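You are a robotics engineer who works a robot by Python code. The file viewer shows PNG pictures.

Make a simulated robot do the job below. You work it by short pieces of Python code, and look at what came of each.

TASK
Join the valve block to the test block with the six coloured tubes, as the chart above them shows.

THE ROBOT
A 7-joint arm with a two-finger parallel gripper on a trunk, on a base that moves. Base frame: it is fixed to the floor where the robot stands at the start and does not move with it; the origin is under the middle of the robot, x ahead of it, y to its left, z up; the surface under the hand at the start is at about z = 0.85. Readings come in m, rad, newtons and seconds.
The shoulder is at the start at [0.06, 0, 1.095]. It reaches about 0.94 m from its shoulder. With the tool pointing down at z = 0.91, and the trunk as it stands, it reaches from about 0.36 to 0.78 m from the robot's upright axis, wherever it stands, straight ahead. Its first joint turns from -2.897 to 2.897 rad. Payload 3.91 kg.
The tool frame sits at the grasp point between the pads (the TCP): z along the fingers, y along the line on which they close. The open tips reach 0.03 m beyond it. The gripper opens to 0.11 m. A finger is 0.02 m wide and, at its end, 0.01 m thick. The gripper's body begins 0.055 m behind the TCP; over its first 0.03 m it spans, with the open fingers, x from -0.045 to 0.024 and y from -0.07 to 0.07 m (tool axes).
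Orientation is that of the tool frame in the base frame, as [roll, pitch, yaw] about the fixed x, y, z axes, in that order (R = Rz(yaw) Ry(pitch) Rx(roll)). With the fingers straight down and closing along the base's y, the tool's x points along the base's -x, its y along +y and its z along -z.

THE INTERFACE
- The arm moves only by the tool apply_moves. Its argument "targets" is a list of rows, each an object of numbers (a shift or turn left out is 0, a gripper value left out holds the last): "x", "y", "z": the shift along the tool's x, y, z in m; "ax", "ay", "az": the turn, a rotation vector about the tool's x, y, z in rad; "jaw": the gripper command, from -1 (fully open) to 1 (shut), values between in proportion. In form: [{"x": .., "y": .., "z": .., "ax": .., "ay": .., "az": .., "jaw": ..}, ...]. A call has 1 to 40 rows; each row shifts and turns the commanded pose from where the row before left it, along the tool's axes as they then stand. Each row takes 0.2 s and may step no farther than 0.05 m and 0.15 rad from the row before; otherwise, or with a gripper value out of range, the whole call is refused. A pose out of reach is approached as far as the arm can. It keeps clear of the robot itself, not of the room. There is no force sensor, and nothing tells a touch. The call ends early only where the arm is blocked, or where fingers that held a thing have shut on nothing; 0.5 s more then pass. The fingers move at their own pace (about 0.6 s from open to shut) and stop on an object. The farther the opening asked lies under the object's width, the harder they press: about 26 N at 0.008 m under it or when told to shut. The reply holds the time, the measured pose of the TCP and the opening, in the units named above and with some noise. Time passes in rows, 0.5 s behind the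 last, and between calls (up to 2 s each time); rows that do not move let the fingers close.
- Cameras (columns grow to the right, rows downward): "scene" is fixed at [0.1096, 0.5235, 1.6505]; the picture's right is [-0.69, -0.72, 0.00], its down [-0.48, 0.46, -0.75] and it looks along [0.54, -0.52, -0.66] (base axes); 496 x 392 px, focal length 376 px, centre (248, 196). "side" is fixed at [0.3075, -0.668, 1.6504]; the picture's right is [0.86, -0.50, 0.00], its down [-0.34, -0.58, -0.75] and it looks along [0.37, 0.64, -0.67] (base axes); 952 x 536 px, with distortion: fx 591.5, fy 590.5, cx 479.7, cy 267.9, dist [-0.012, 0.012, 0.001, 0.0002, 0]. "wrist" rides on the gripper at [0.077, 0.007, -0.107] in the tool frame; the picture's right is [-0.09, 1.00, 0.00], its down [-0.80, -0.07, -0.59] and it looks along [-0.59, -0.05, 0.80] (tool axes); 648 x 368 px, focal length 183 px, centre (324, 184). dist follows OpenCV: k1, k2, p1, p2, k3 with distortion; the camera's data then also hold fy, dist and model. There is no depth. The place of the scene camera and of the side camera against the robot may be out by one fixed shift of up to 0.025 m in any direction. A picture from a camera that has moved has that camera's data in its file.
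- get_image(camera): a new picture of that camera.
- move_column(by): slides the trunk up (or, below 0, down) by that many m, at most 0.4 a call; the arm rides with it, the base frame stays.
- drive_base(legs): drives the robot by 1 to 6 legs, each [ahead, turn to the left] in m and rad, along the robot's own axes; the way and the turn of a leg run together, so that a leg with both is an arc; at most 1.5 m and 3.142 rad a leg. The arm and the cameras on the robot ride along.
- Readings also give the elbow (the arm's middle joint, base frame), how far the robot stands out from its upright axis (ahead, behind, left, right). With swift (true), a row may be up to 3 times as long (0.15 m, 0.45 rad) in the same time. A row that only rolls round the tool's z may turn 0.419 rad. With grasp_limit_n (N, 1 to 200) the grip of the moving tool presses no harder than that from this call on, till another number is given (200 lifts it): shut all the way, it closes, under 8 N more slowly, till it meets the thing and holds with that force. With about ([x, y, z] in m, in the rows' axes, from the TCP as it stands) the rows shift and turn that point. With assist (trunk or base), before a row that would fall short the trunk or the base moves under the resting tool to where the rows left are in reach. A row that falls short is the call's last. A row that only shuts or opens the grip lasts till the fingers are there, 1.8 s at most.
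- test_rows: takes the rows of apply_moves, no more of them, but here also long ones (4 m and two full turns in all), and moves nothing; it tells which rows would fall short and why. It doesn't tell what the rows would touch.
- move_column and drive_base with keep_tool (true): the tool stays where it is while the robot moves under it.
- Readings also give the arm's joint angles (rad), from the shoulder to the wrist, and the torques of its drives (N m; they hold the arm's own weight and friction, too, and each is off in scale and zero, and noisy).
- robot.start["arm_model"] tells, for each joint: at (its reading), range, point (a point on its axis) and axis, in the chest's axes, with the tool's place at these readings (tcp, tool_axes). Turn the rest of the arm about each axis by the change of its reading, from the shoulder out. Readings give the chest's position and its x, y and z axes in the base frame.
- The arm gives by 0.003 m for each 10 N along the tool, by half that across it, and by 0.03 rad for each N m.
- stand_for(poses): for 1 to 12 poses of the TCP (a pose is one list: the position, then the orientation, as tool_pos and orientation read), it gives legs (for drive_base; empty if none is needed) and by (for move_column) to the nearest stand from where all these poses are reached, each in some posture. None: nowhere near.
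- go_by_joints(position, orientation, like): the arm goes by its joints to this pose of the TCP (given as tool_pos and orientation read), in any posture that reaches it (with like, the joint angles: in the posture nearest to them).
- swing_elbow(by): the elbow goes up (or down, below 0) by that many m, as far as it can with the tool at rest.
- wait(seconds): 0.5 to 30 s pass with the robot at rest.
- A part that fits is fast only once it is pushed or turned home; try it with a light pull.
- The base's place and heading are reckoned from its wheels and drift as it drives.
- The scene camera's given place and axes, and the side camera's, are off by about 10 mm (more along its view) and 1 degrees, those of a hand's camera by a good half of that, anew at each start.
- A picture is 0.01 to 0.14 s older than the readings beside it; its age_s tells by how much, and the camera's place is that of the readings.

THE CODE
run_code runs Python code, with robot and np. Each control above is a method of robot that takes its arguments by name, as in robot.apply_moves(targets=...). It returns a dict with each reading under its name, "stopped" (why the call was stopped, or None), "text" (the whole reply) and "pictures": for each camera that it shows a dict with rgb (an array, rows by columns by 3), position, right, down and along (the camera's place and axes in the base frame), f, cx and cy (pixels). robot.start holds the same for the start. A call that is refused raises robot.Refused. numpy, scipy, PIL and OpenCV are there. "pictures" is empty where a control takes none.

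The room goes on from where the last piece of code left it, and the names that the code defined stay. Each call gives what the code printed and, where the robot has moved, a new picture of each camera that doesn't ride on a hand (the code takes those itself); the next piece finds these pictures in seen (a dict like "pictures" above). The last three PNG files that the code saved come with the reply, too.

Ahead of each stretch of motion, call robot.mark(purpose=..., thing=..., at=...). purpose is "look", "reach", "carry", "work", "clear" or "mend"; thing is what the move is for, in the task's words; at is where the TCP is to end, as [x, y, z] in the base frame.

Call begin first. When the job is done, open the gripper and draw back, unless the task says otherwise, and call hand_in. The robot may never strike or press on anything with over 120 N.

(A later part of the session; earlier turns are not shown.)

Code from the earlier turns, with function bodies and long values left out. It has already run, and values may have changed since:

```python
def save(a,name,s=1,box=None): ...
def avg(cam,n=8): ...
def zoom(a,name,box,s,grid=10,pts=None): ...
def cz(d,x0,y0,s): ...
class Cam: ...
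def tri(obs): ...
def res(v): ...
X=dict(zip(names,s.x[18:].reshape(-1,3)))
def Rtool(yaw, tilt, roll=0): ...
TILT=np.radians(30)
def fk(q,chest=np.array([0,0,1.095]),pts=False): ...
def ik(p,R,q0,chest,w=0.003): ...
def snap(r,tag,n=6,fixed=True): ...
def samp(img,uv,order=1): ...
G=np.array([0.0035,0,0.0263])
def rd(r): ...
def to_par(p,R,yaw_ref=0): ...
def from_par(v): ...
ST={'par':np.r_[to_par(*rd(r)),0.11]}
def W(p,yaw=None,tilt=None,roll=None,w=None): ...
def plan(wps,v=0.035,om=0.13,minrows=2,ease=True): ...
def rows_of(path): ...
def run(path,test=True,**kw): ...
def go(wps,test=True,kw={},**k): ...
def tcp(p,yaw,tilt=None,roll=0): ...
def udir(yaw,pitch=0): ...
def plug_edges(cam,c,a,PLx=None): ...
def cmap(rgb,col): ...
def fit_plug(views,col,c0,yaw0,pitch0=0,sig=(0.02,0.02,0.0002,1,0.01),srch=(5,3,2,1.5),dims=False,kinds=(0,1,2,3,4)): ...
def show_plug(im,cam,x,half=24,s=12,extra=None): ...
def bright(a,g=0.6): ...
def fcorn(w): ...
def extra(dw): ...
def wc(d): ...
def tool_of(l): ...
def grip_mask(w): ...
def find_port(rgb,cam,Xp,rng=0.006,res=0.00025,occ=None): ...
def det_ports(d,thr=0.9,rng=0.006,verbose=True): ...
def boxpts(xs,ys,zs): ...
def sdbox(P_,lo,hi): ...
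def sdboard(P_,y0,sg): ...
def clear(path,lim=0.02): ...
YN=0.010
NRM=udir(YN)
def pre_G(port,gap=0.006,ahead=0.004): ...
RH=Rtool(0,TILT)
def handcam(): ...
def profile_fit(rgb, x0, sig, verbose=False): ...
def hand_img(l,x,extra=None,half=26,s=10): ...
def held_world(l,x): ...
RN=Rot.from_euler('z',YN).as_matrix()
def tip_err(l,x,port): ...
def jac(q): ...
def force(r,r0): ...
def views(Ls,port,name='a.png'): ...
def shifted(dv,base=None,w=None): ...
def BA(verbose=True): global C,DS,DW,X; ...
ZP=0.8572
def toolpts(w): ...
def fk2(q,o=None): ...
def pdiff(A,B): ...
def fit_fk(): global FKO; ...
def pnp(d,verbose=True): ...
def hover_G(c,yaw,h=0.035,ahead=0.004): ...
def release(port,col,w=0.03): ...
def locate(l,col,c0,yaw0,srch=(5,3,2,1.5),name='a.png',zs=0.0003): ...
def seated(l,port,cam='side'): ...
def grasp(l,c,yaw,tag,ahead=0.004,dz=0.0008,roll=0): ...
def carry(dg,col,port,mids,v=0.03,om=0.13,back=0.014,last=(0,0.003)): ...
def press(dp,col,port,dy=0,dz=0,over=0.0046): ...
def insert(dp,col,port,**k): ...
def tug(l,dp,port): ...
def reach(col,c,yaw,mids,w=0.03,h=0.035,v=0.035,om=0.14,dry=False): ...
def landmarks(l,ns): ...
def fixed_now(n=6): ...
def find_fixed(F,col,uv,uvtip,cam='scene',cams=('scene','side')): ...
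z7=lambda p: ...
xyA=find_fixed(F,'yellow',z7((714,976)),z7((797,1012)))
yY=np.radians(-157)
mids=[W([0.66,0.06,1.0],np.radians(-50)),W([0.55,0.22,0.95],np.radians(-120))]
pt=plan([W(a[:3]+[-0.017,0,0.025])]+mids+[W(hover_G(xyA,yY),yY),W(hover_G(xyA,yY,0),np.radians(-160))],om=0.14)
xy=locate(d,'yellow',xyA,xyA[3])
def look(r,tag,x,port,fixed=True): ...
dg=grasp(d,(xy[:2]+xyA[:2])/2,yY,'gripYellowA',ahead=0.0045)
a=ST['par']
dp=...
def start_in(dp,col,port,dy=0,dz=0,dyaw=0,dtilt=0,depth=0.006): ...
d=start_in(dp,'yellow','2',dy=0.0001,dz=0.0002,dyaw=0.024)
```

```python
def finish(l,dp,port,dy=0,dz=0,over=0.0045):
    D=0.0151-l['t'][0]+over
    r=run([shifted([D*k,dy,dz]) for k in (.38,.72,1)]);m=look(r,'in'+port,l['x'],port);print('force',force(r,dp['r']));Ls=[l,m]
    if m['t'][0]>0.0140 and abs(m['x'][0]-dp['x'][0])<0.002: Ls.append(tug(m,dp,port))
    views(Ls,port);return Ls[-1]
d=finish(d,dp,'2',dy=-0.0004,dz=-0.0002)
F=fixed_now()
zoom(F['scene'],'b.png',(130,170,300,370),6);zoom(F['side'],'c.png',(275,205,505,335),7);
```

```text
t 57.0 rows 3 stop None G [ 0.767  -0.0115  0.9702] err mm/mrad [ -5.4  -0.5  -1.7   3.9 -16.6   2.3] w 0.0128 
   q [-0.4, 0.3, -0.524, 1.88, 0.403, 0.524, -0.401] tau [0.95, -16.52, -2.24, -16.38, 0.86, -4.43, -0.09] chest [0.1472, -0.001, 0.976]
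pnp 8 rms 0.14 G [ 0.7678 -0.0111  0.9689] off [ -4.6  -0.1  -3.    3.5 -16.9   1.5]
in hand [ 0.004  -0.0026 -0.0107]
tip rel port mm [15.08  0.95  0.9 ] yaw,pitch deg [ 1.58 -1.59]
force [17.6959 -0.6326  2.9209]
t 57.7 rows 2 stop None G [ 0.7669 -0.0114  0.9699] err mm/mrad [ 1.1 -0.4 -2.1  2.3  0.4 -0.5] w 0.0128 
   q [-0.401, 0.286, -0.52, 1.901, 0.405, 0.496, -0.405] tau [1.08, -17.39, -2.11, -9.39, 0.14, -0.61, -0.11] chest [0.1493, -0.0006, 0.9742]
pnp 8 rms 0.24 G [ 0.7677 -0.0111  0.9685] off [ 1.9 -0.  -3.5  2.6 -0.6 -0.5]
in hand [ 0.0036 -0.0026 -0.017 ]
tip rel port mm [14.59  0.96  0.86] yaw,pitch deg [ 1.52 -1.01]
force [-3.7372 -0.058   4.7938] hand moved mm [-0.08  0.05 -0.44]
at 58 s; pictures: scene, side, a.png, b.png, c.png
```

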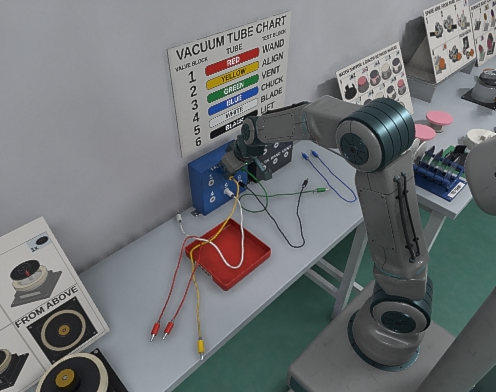

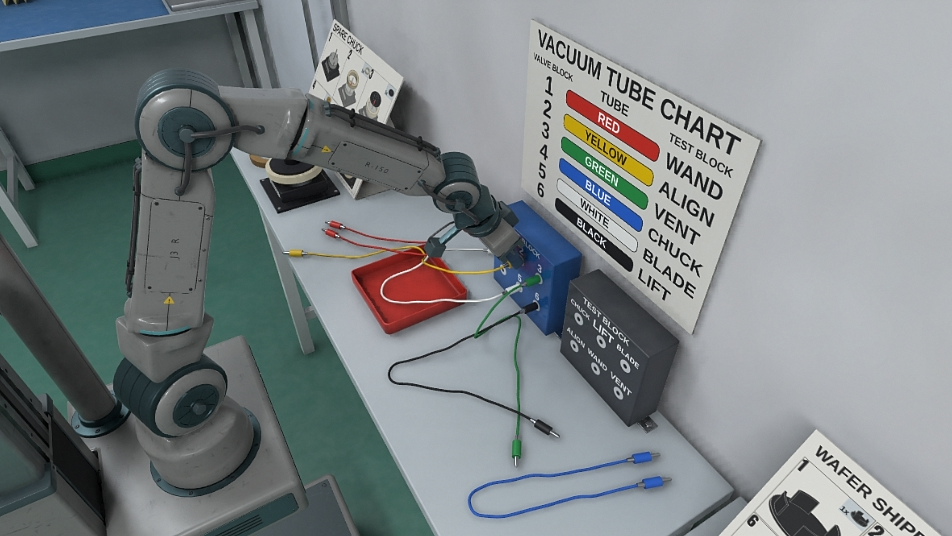

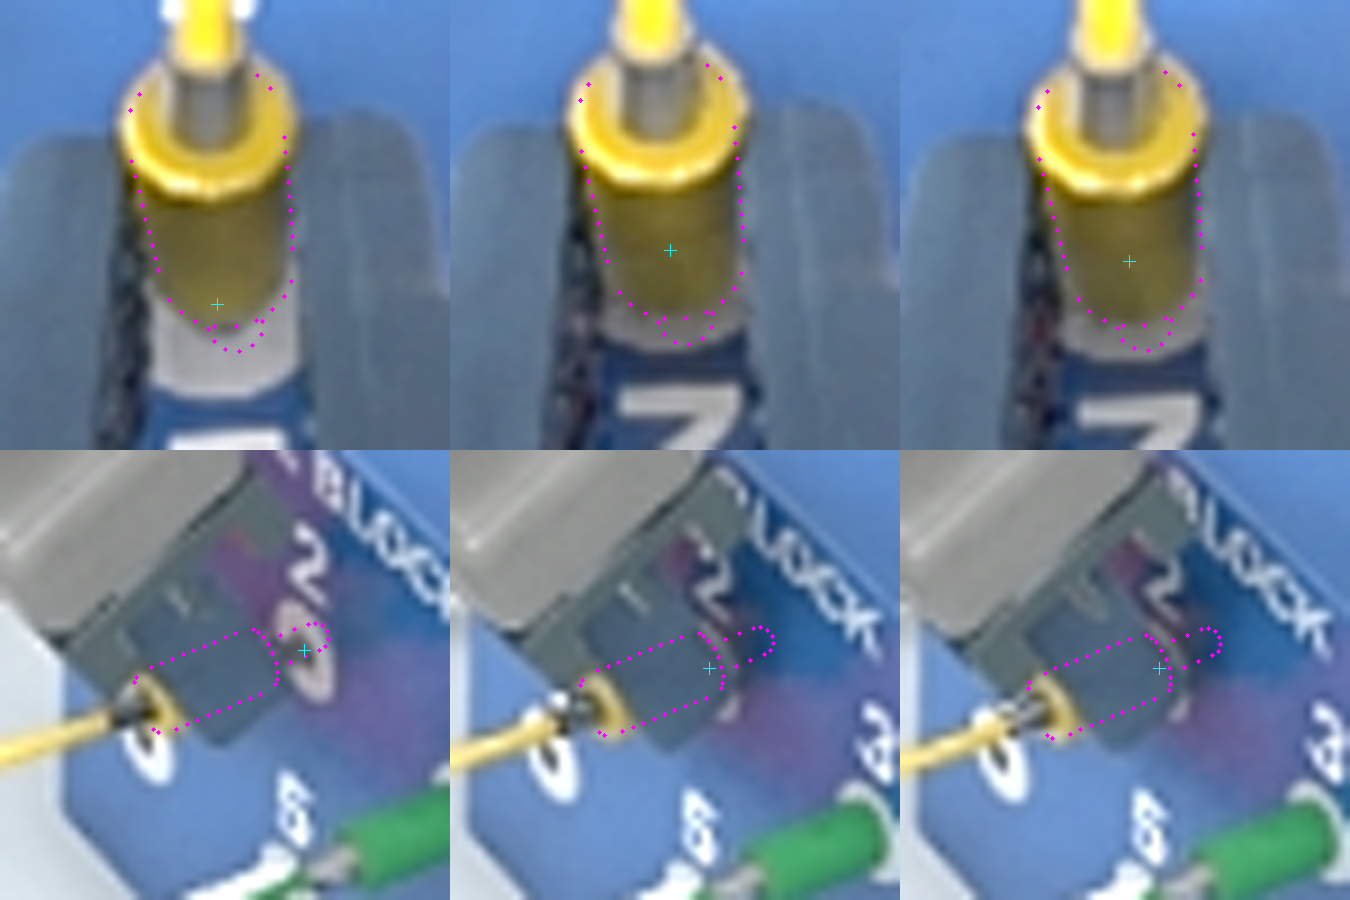

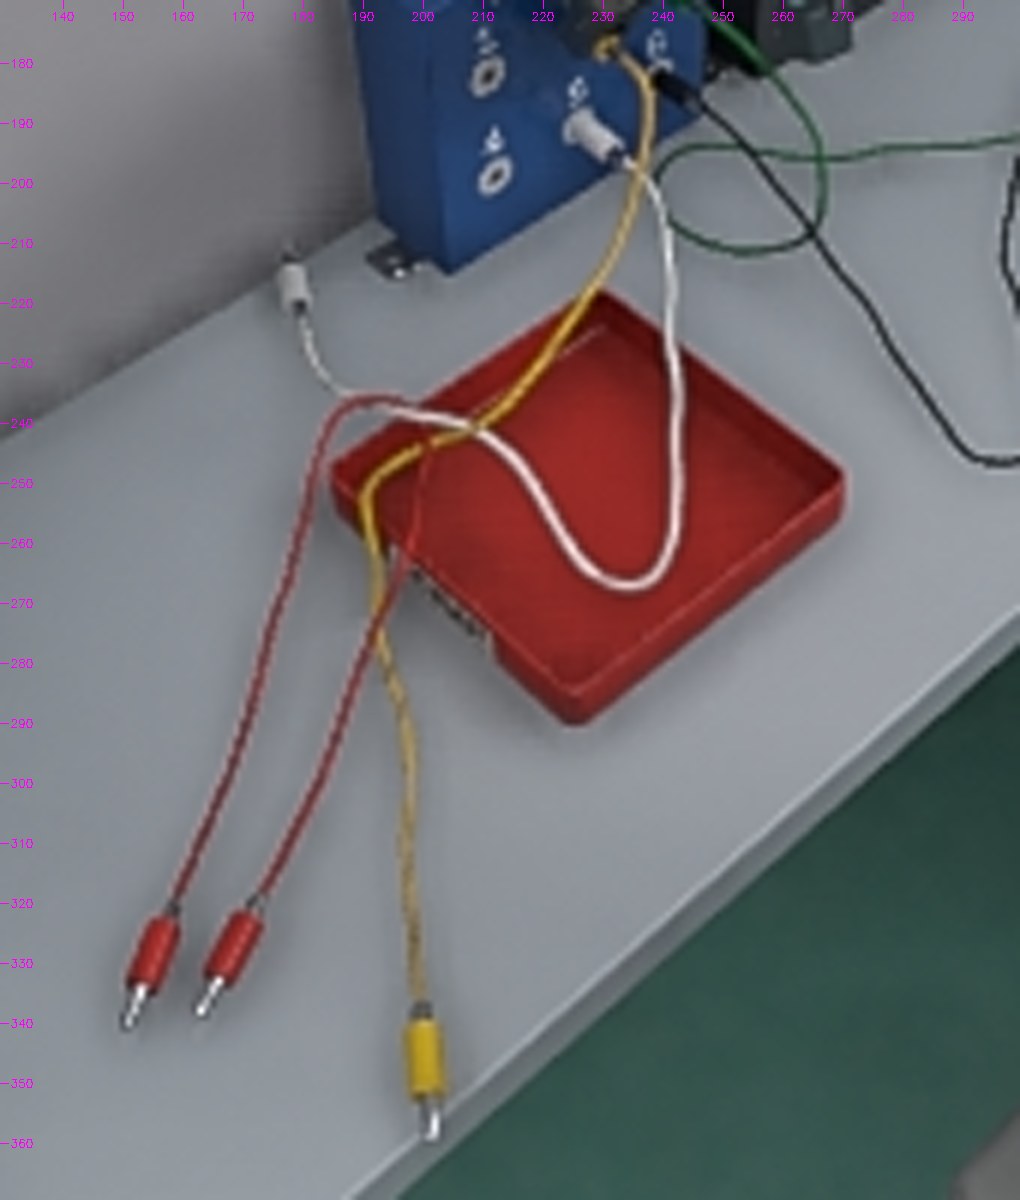

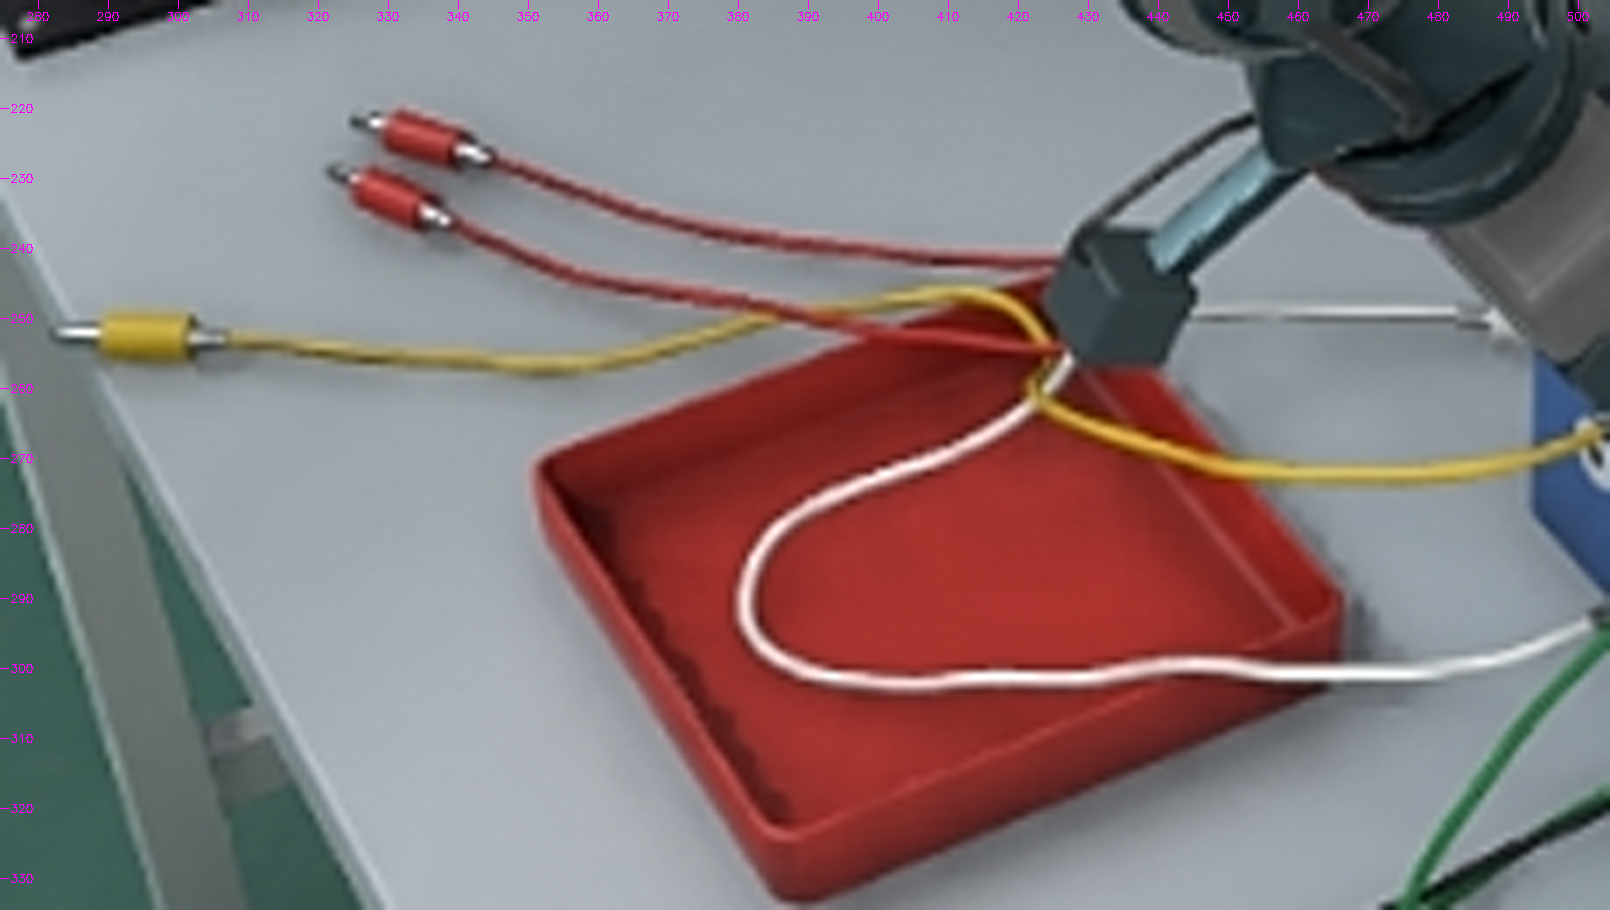

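```python
z6=lambda p:np.array(p)/6+[130,170]
xyB=find_fixed(F,'yellow',z6((425,1057)),z6((432,1142)))
xr1=find_fixed(F,'red',z6((233,946)),z6((199,1018)));xr2=find_fixed(F,'red',z6((155,955)),z6((125,1029)))
xwB=find_fixed(F,'white',z6((294,284)),z6((288,243)),cams=('scene',))
def grasp(l,c,yaw,tag,ahead=0.0045,dz=0.0008,roll=0):
    g=np.array([c[0],c[1],ZP+dz])-ahead*udir(yaw);off=l['off'][:3].copy();off[2]-=0.0004;gc=g-off
    h=ST['par'][2]-gc[2]
    path=list(plan([W(gc+[0,0,h*0.45],yaw,TILT,roll),W(gc)],v=0.02));clear(path)
    r=run(path);m=snap(r,tag+'0',n=2,fixed=False);det_ports(m,verbose=False);pnp(m)
    e=g-m['G'][:3];a=ST['par'].copy();rows=[]
    if abs(e[2])>0.001 or abs(e@udir(yaw))>0.0015: a[:3]+=e;rows.append(a.copy());print('corr',e)
    a[6]=0;r=run(rows+[a],test=False);dg=snap(r,tag,fixed=False);det_ports(dg,verbose=False);pnp(dg)
    p,R=tool_of(dg);h=RH@(R.T@(np.array([c[0],c[1],ZP])-p)-G);pit=np.arcsin((RH@R.T@udir(yaw))[2])
    dg['x']=profile_fit(dg['wrist']['rgb'],[h[0],h[2],pit],[.001,.0007,.006]);print('prior',h,'in hand',dg['x'])
    return dg
yY=xyB[3]%(2*np.pi);mids=[W([0.66,0.08,1.01],np.radians(50)),W([0.52,0.28,0.96],np.radians(130))]
reach('yellow',xyB,yY,mids,dry=True)
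release('2','yellow')
d=reach('yellow',xyB,yY,mids)
xy=locate(d,'yellow',xyB,yY)
```

```text
yellow [0.4685 0.3425 0.8569] 146.0 146.2 0.23
red [0.5544 0.3679 0.8566] 116.5 120.6 0.22
red [0.5728 0.3913 0.8566] 125.7 125.3 0.22
white [0.8255 0.1432 0.8572] -27.0 -30.1 0.17
clear mm {'finger-valve': 5.3}
every row is in reach
t 58.2 rows 1 stop None G [ 0.7657 -0.0117  0.9698] err mm/mrad [-0.1 -0.7 -2.2  2.3  0.4 -0.5] w 0.0298 
   q [-0.405, 0.283, -0.522, 1.902, 0.403, 0.496, -0.403] tau [0.6, -15.63, -2.0, -9.03, 0.06, -0.6, -0.08] chest [0.1488, -0.0007, 0.9742]
clear mm {'finger-valve': 4.8, 'finger-plug2': 8.3}
t 63.1 rows 22 stop None G [0.472  0.3393 0.8935] err mm/mrad [ 0.2 -0.9 -1.7  0.9 -3.6 -1.4] w 0.0298 
   q [-0.688, 0.377, -0.038, 1.972, 0.59, 1.058, -2.26] tau [0.77, -18.01, 0.0, -6.95, 0.62, 0.42, -0.08] chest [0.1489, -0.0006, 0.9747]
pnp 0 rms - G [0.4724 0.3392 0.8936] off [ 0.6 -1.  -1.6  2.2 -2.6 -1.1]
yellow [0.4656 0.3427 0.8574] yaw 147.3 rms 0.35
at 63 s; pictures: scene, side, b.png, a.png
```

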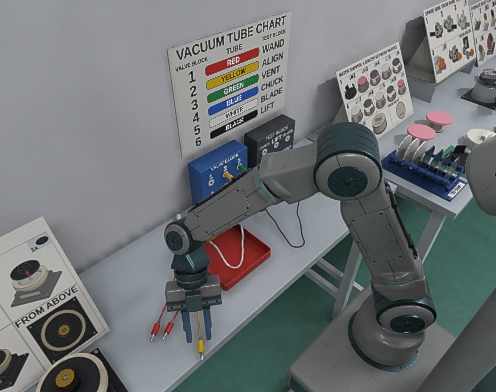

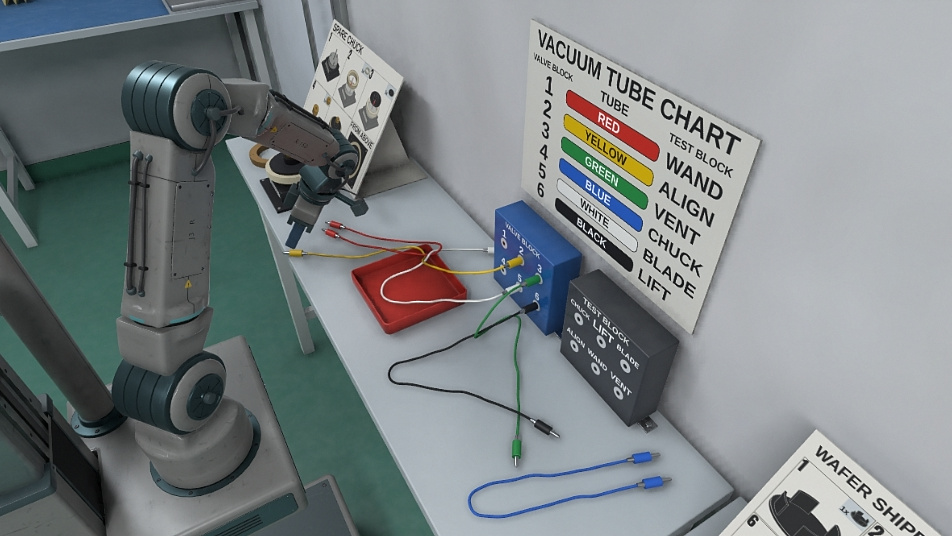

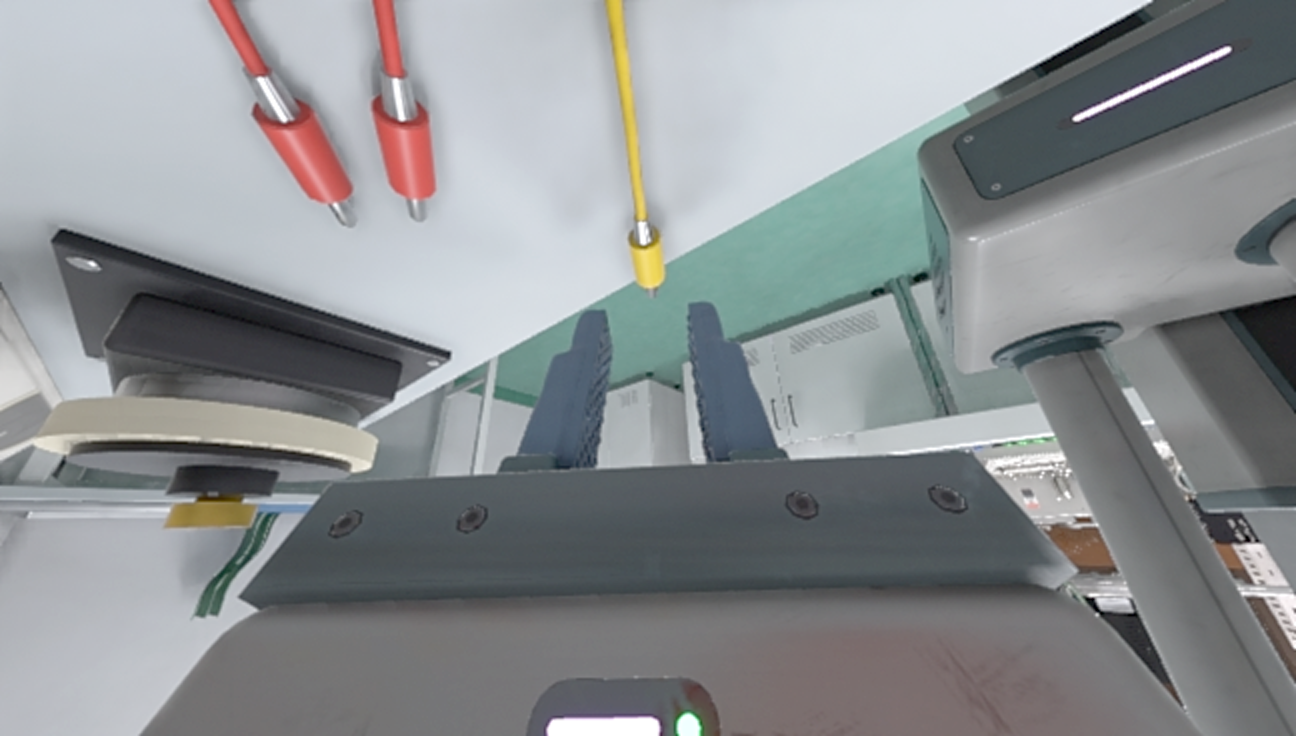

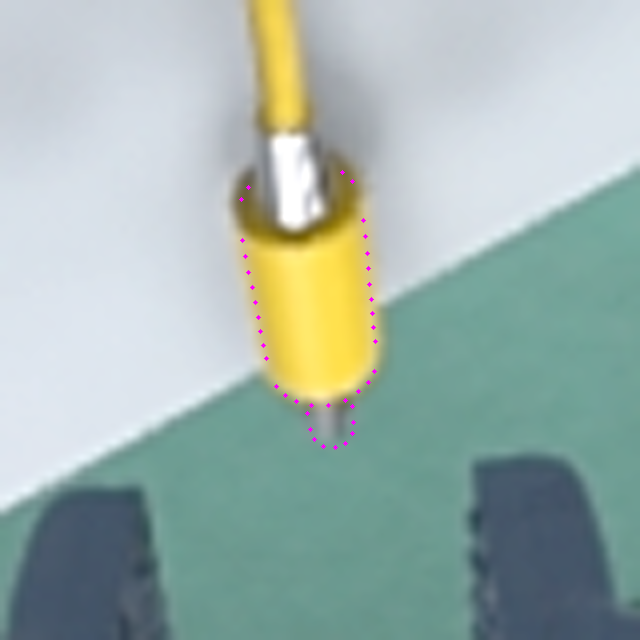

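```python
dg=grasp(d,xy[:2]-0.001*udir(xy[3])[:2],np.radians(146.5),'gripYellowB')
F=fixed_now(10)
zoom(F['side'],'a.png',(375,228,465,283),15);save(hand_img(dg,dg['x'],None,25,12),'b.png')
```

```text
clear mm {'finger-table': 2.6}
t 64.4 rows 4 stop None G [0.469  0.3396 0.8598] err mm/mrad [-0.6 -1.1 -0.2  2.4 -2.6 -2.2] w 0.0298 
   q [-0.705, 0.436, -0.051, 2.004, 0.63, 0.986, -2.328] tau [0.94, -17.94, 0.06, -6.44, 0.48, 0.43, -0.1] chest [0.1488, -0.0006, 0.9751]
pnp 0 rms - G [0.4692 0.3398 0.8585] off [-0.4 -0.8 -1.5  2.1 -1.9 -1.5]
t 64.9 rows 1 stop None G [0.4687 0.3393 0.8594] err mm/mrad [-0.9 -1.4 -0.6  2.4 -2.6 -2.2] w 0.0124 
   q [-0.705, 0.435, -0.051, 2.007, 0.63, 0.984, -2.33] tau [0.82, -18.48, -0.11, -6.76, 0.44, 0.6, -0.08] chest [0.149, -0.0005, 0.9751]
pnp 0 rms - G [0.4689 0.3391 0.8583] off [-0.7 -1.5 -1.7  2.1 -2.6 -2.3]
prior [ 0.0037 -0.0011 -0.0011] in hand [ 0.0034 -0.0002  0.0146]
at 65 s; pictures: scene, side, a.png, b.png
```

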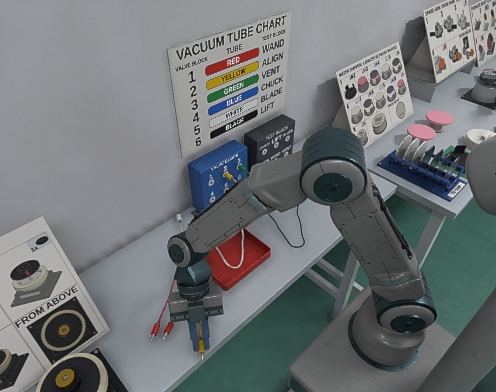

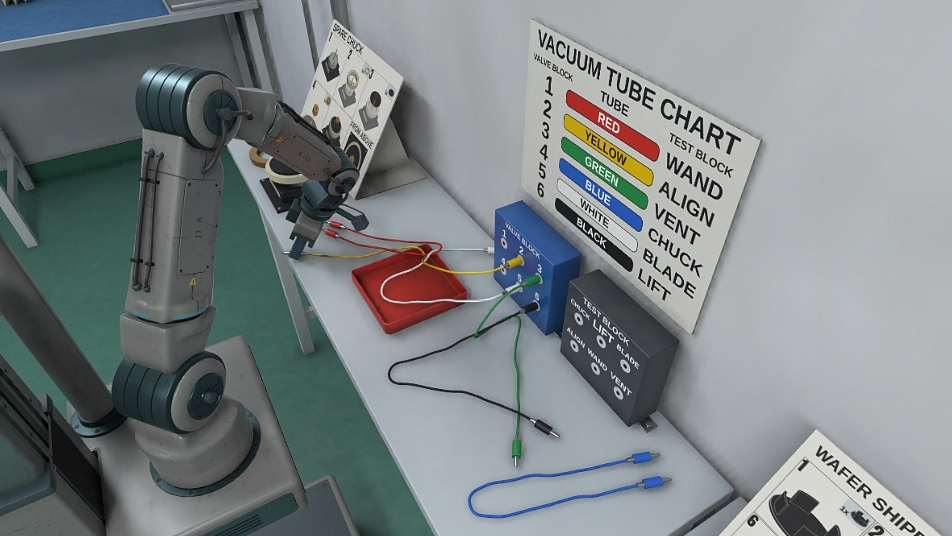

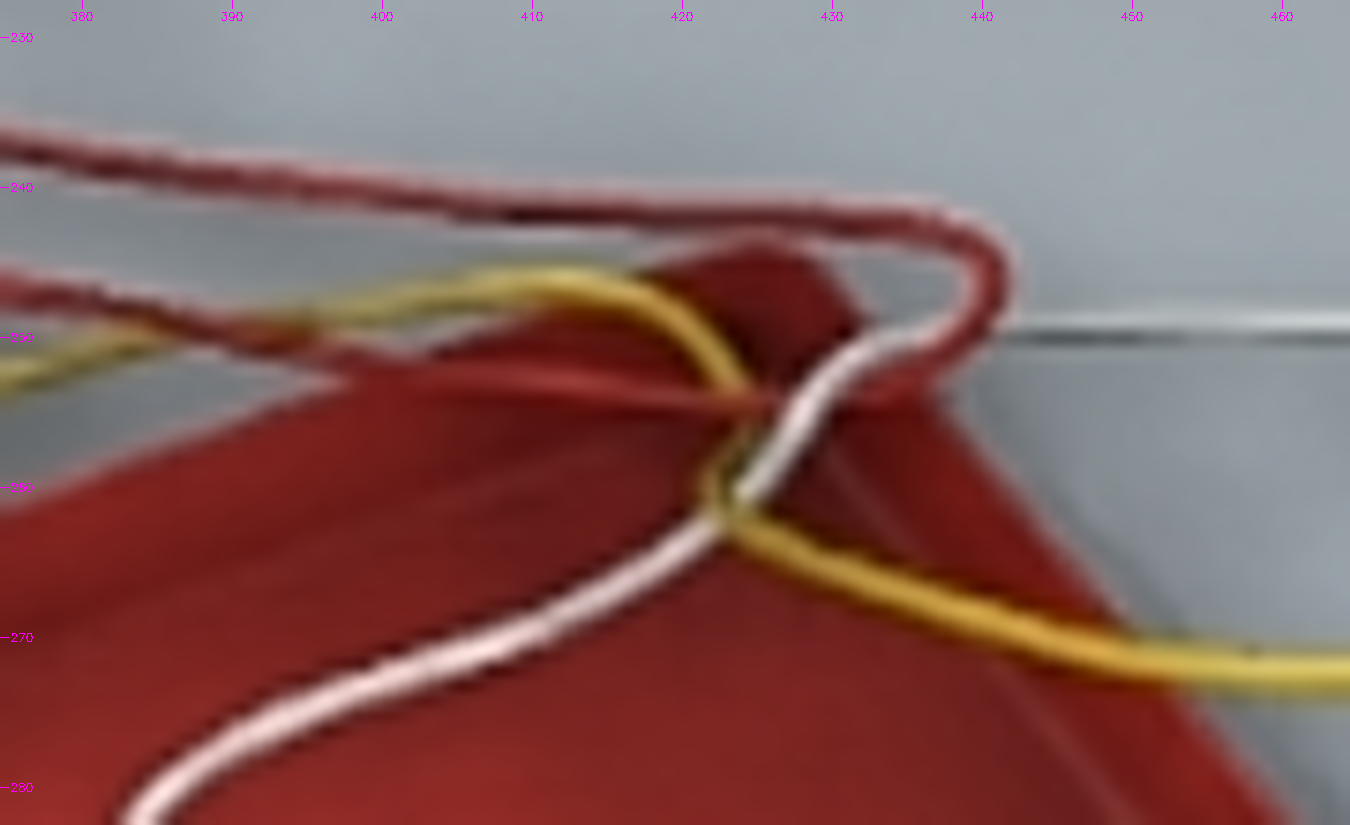

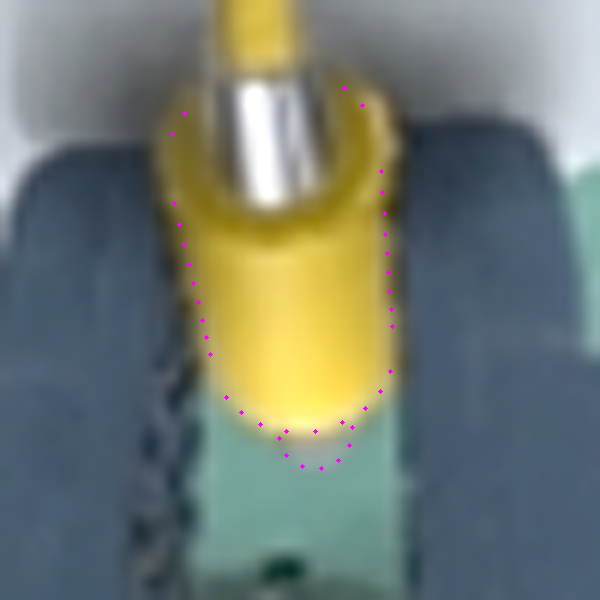

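```python
a=ST['par'];dg['x']=np.array([0.0038,-0.0004,0.003])
dp=carry(dg,'yellow','ALIGN',[W(a[:3]+[0,-0.006,0.03]),W([0.462,0.17,0.925],np.radians(150)),W([0.475,-0.04,0.965],np.radians(130)),W([0.56,-0.20,1.02],np.radians(82)),W([0.685,-0.19,0.97],np.radians(18))],last=(0,0.005),om=0.14)
```

```text
clear mm {'finger-table': 2.6}
t 72.2 rows 34 stop None G [ 0.7508 -0.1759  0.9014] err mm/mrad [ 1.4  0.4 -1.2  4.8  1.4 -3.1] w 0.0125 
   q [-0.227, 0.508, -0.792, 1.922, 1.122, 0.625, -1.3] tau [1.21, -18.16, -4.46, -7.68, 0.56, -0.24, -0.12] chest [0.149, -0.0007, 0.9749]
pnp 3 rms 0.06 G [ 0.7501 -0.1759  0.9008] off [ 0.7  0.4 -1.8  4.6  1.5 -2.8]
in hand [ 0.0034 -0.0004 -0.0018]
tip rel port mm [-4.66  0.55  0.81] yaw,pitch deg [ 0.26 -0.01]
at 72 s; pictures: scene, side, b.png, a.png, c.png
```

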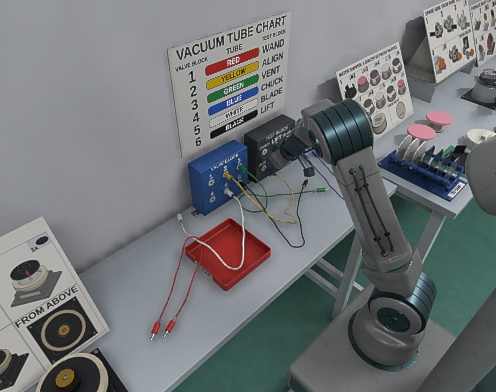

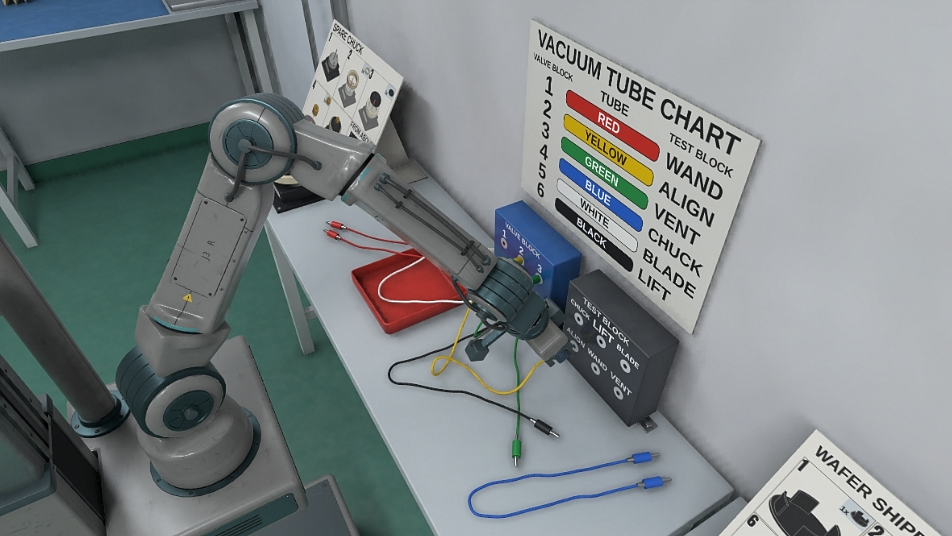

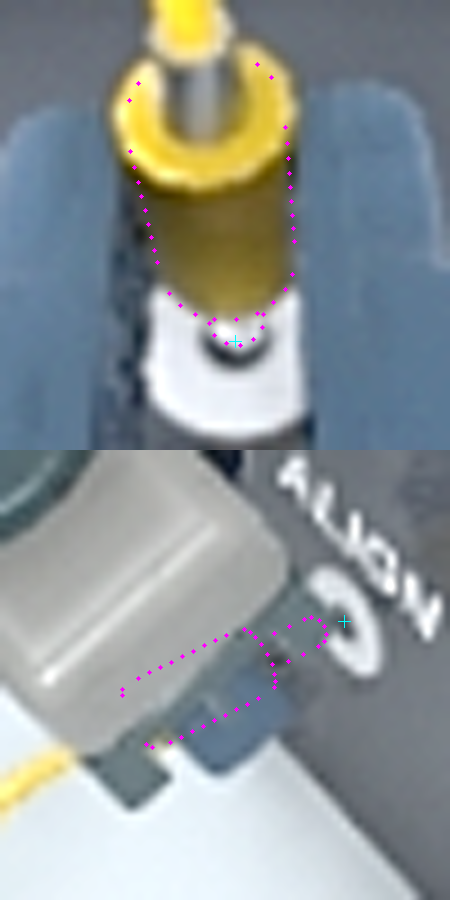

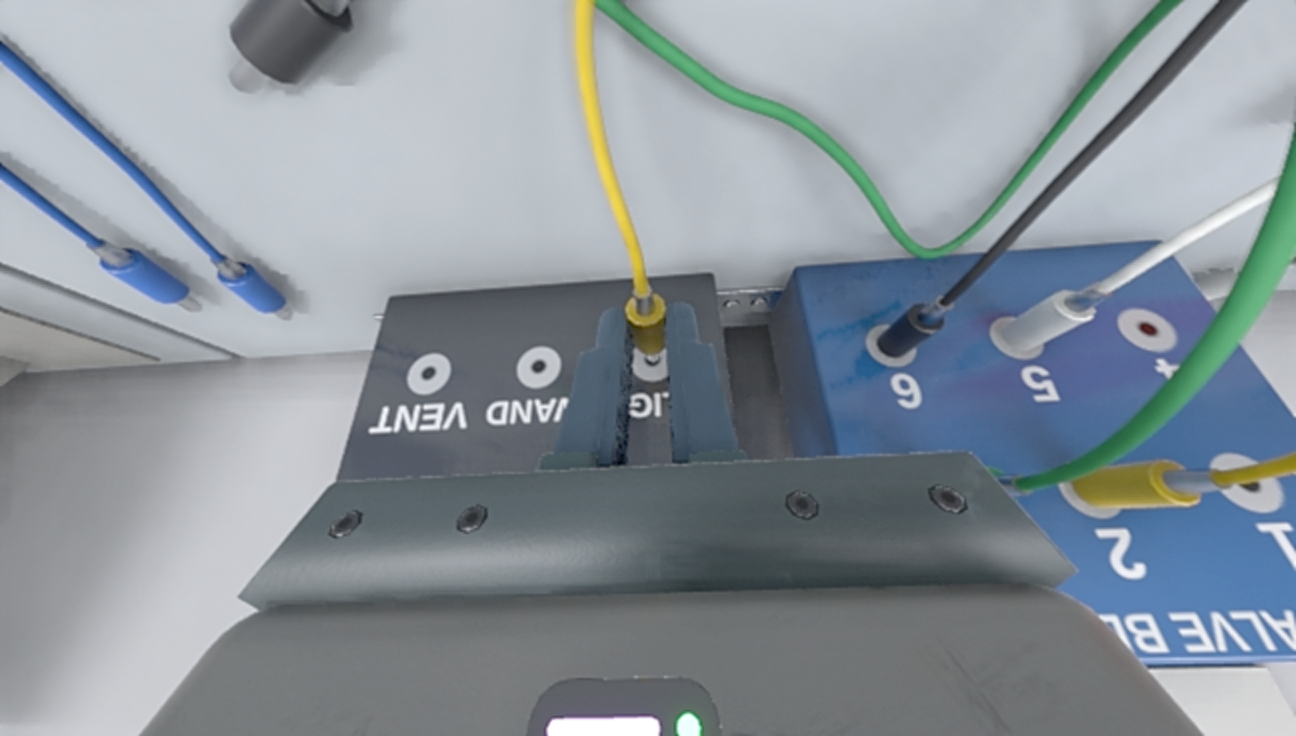

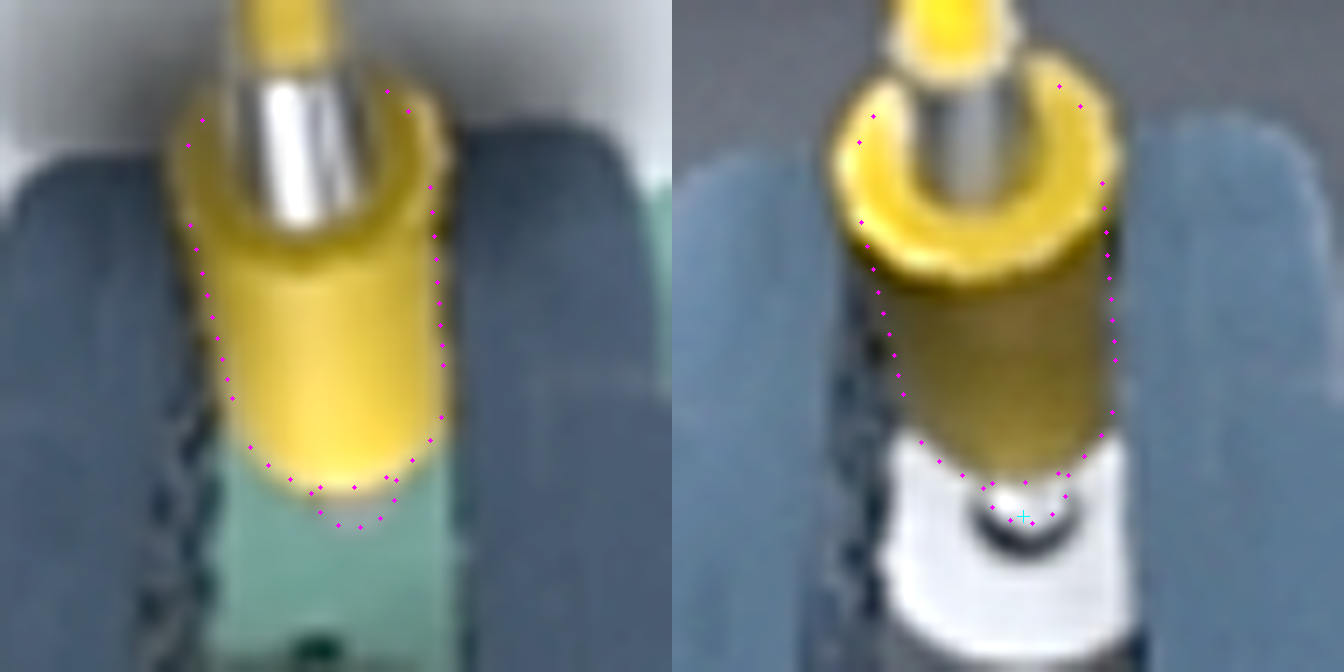

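```python
def insert(dp,col,port,**k):
    l=press(dp,col,port,**k);Ls=[dp,l]
    if l['t'][0]>0.0139 and abs(l['x'][0]-dp['x'][0])<0.002: Ls.append(tug(l,dp,port))
    views(Ls,port);return Ls[-1]
d=insert(dp,'yellow','ALIGN',over=0.0042)
```

```text
push 25.2 -0.5 -1.1
t 74.0 rows 6 stop None G [ 0.7693 -0.1771  0.9001] err mm/mrad [-5.4 -0.5 -1.3  5.8 -2.6  0.4] w 0.0124 
   q [-0.213, 0.56, -0.782, 1.847, 1.107, 0.656, -1.25] tau [0.69, -17.59, -3.69, -11.31, 1.67, -1.57, -0.1] chest [0.1486, 0.0003, 0.9746]
pnp 3 rms 0.12 G [ 0.7705 -0.1767  0.8998] off [-4.1 -0.1 -1.7  6.6 -4.6 -0.1]
in hand [ 0.0034 -0.0004 -0.0021]
tip rel port mm [15.73 -0.41 -0.37] yaw,pitch deg [ 0.38 -0.38]
force [11.7275 -2.721  -2.796 ]
t 74.7 rows 2 stop None G [ 0.7694 -0.1771  0.8999] err mm/mrad [-0.2 -0.4 -1.6  5.8  3.4 -1.4] w 0.0124 
   q [-0.208, 0.553, -0.777, 1.855, 1.121, 0.644, -1.267] tau [1.42, -17.85, -5.13, -6.67, 0.06, -0.41, -0.08] chest [0.1503, -0.0006, 0.9762]
pnp 3 rms 0.19 G [ 0.7709 -0.1767  0.8996] off [ 1.2 -0.1 -1.9  6.2  3.9 -2.2]
in hand [ 0.0034 -0.0003  0.003 ]
tip rel port mm [16.1  -0.46 -0.07] yaw,pitch deg [0.36 0.39]
force [-2.3204 -0.2378 -0.203 ] hand moved mm [ 0.34 -0.03 -0.19]
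at 75 s; pictures: scene, side, a.png
```

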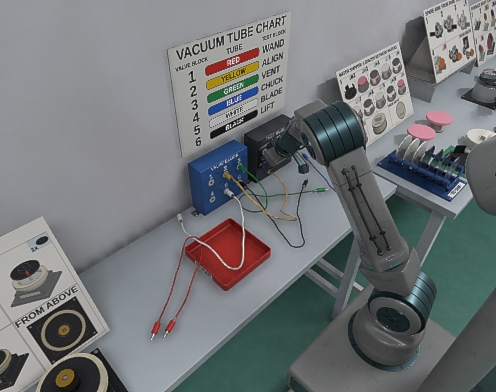

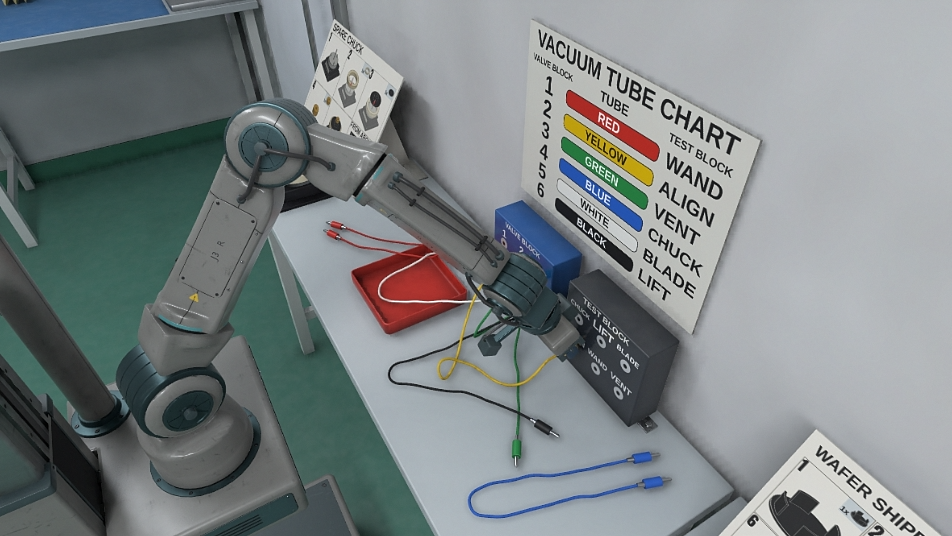

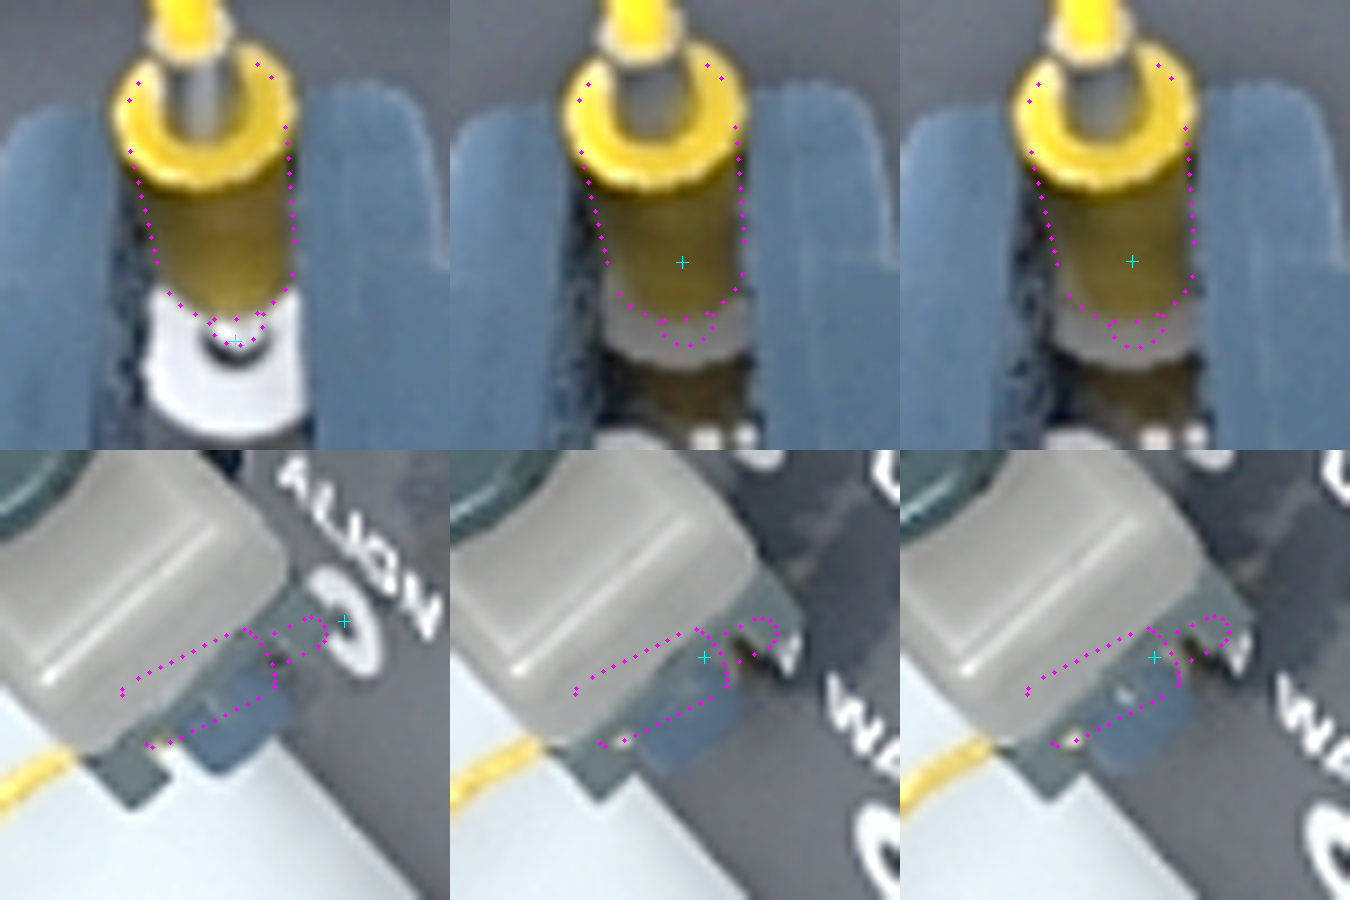

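```python
def tug(l,dp,port):
    F=np.clip(force(l['r'],dp['r'])[0],10,18)
    D=max(l['lag'][0]-0.002,-(F/2800+0.002))
    r=run([shifted([D*.6,0,0]),shifted([D,0,0])]);m=look(r,'pull'+port,l['x'],port);print('force',force(r,dp['r']),'hand moved mm',np.round((m['G']-l['G'])[:3]*1000,2))
    return m
yB=np.radians(-18.5);mids=[W([0.725,-0.28,0.94],np.radians(-10)),W([0.752,-0.365,0.915],yB)]
reach('blue',X['blueA'],yB,mids,dry=True)
release('ALIGN','yellow')
d=reach('blue',X['blueA'],yB,mids)
landmarks(d,['blueA','blueB'])
xb=locate(d,'blue',X['blueA'],yB)
```

```text
clear mm {'finger-test': 3.7, 'body-test': 15.8}
every row is in reach
t 75.2 rows 1 stop None G [ 0.7713 -0.1772  0.9001] err mm/mrad [ 1.6 -0.6 -1.4  1.9  1.4  2.2] w 0.0304 
   q [-0.209, 0.552, -0.777, 1.857, 1.117, 0.646, -1.26] tau [0.96, -18.3, -4.71, -8.27, 0.43, -0.25, -0.11] chest [0.1504, -0.0008, 0.9761]
clear mm {'finger-test': 3.6, 'finger-plugALIGN': 7.7, 'body-test': 15.8}
t 77.4 rows 9 stop None G [ 0.7631 -0.3693  0.8918] err mm/mrad [-1.4  2.1 -3.4 -1.9  0.4  1.4] w 0.0304 
   q [0.096, 0.777, -0.848, 1.564, 1.157, 0.777, -1.094] tau [1.16, -22.5, -6.62, -7.47, 0.57, -0.39, -0.11] chest [0.1503, -0.0009, 0.9758]
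pnp 3 rms 0.36 G [ 0.7641 -0.369   0.892 ] off [-0.4  2.4 -3.2 -1.4 -0.7  2. ]
pnp 5 rms 0.64 G [ 0.7642 -0.369   0.892 ] off [-0.3  2.4 -3.2 -1.  -0.5  1.6]
blue [ 0.7678 -0.3723  0.857 ] yaw -19.3 rms 0.16
at 77 s; pictures: scene, side, b.png, a.png
```

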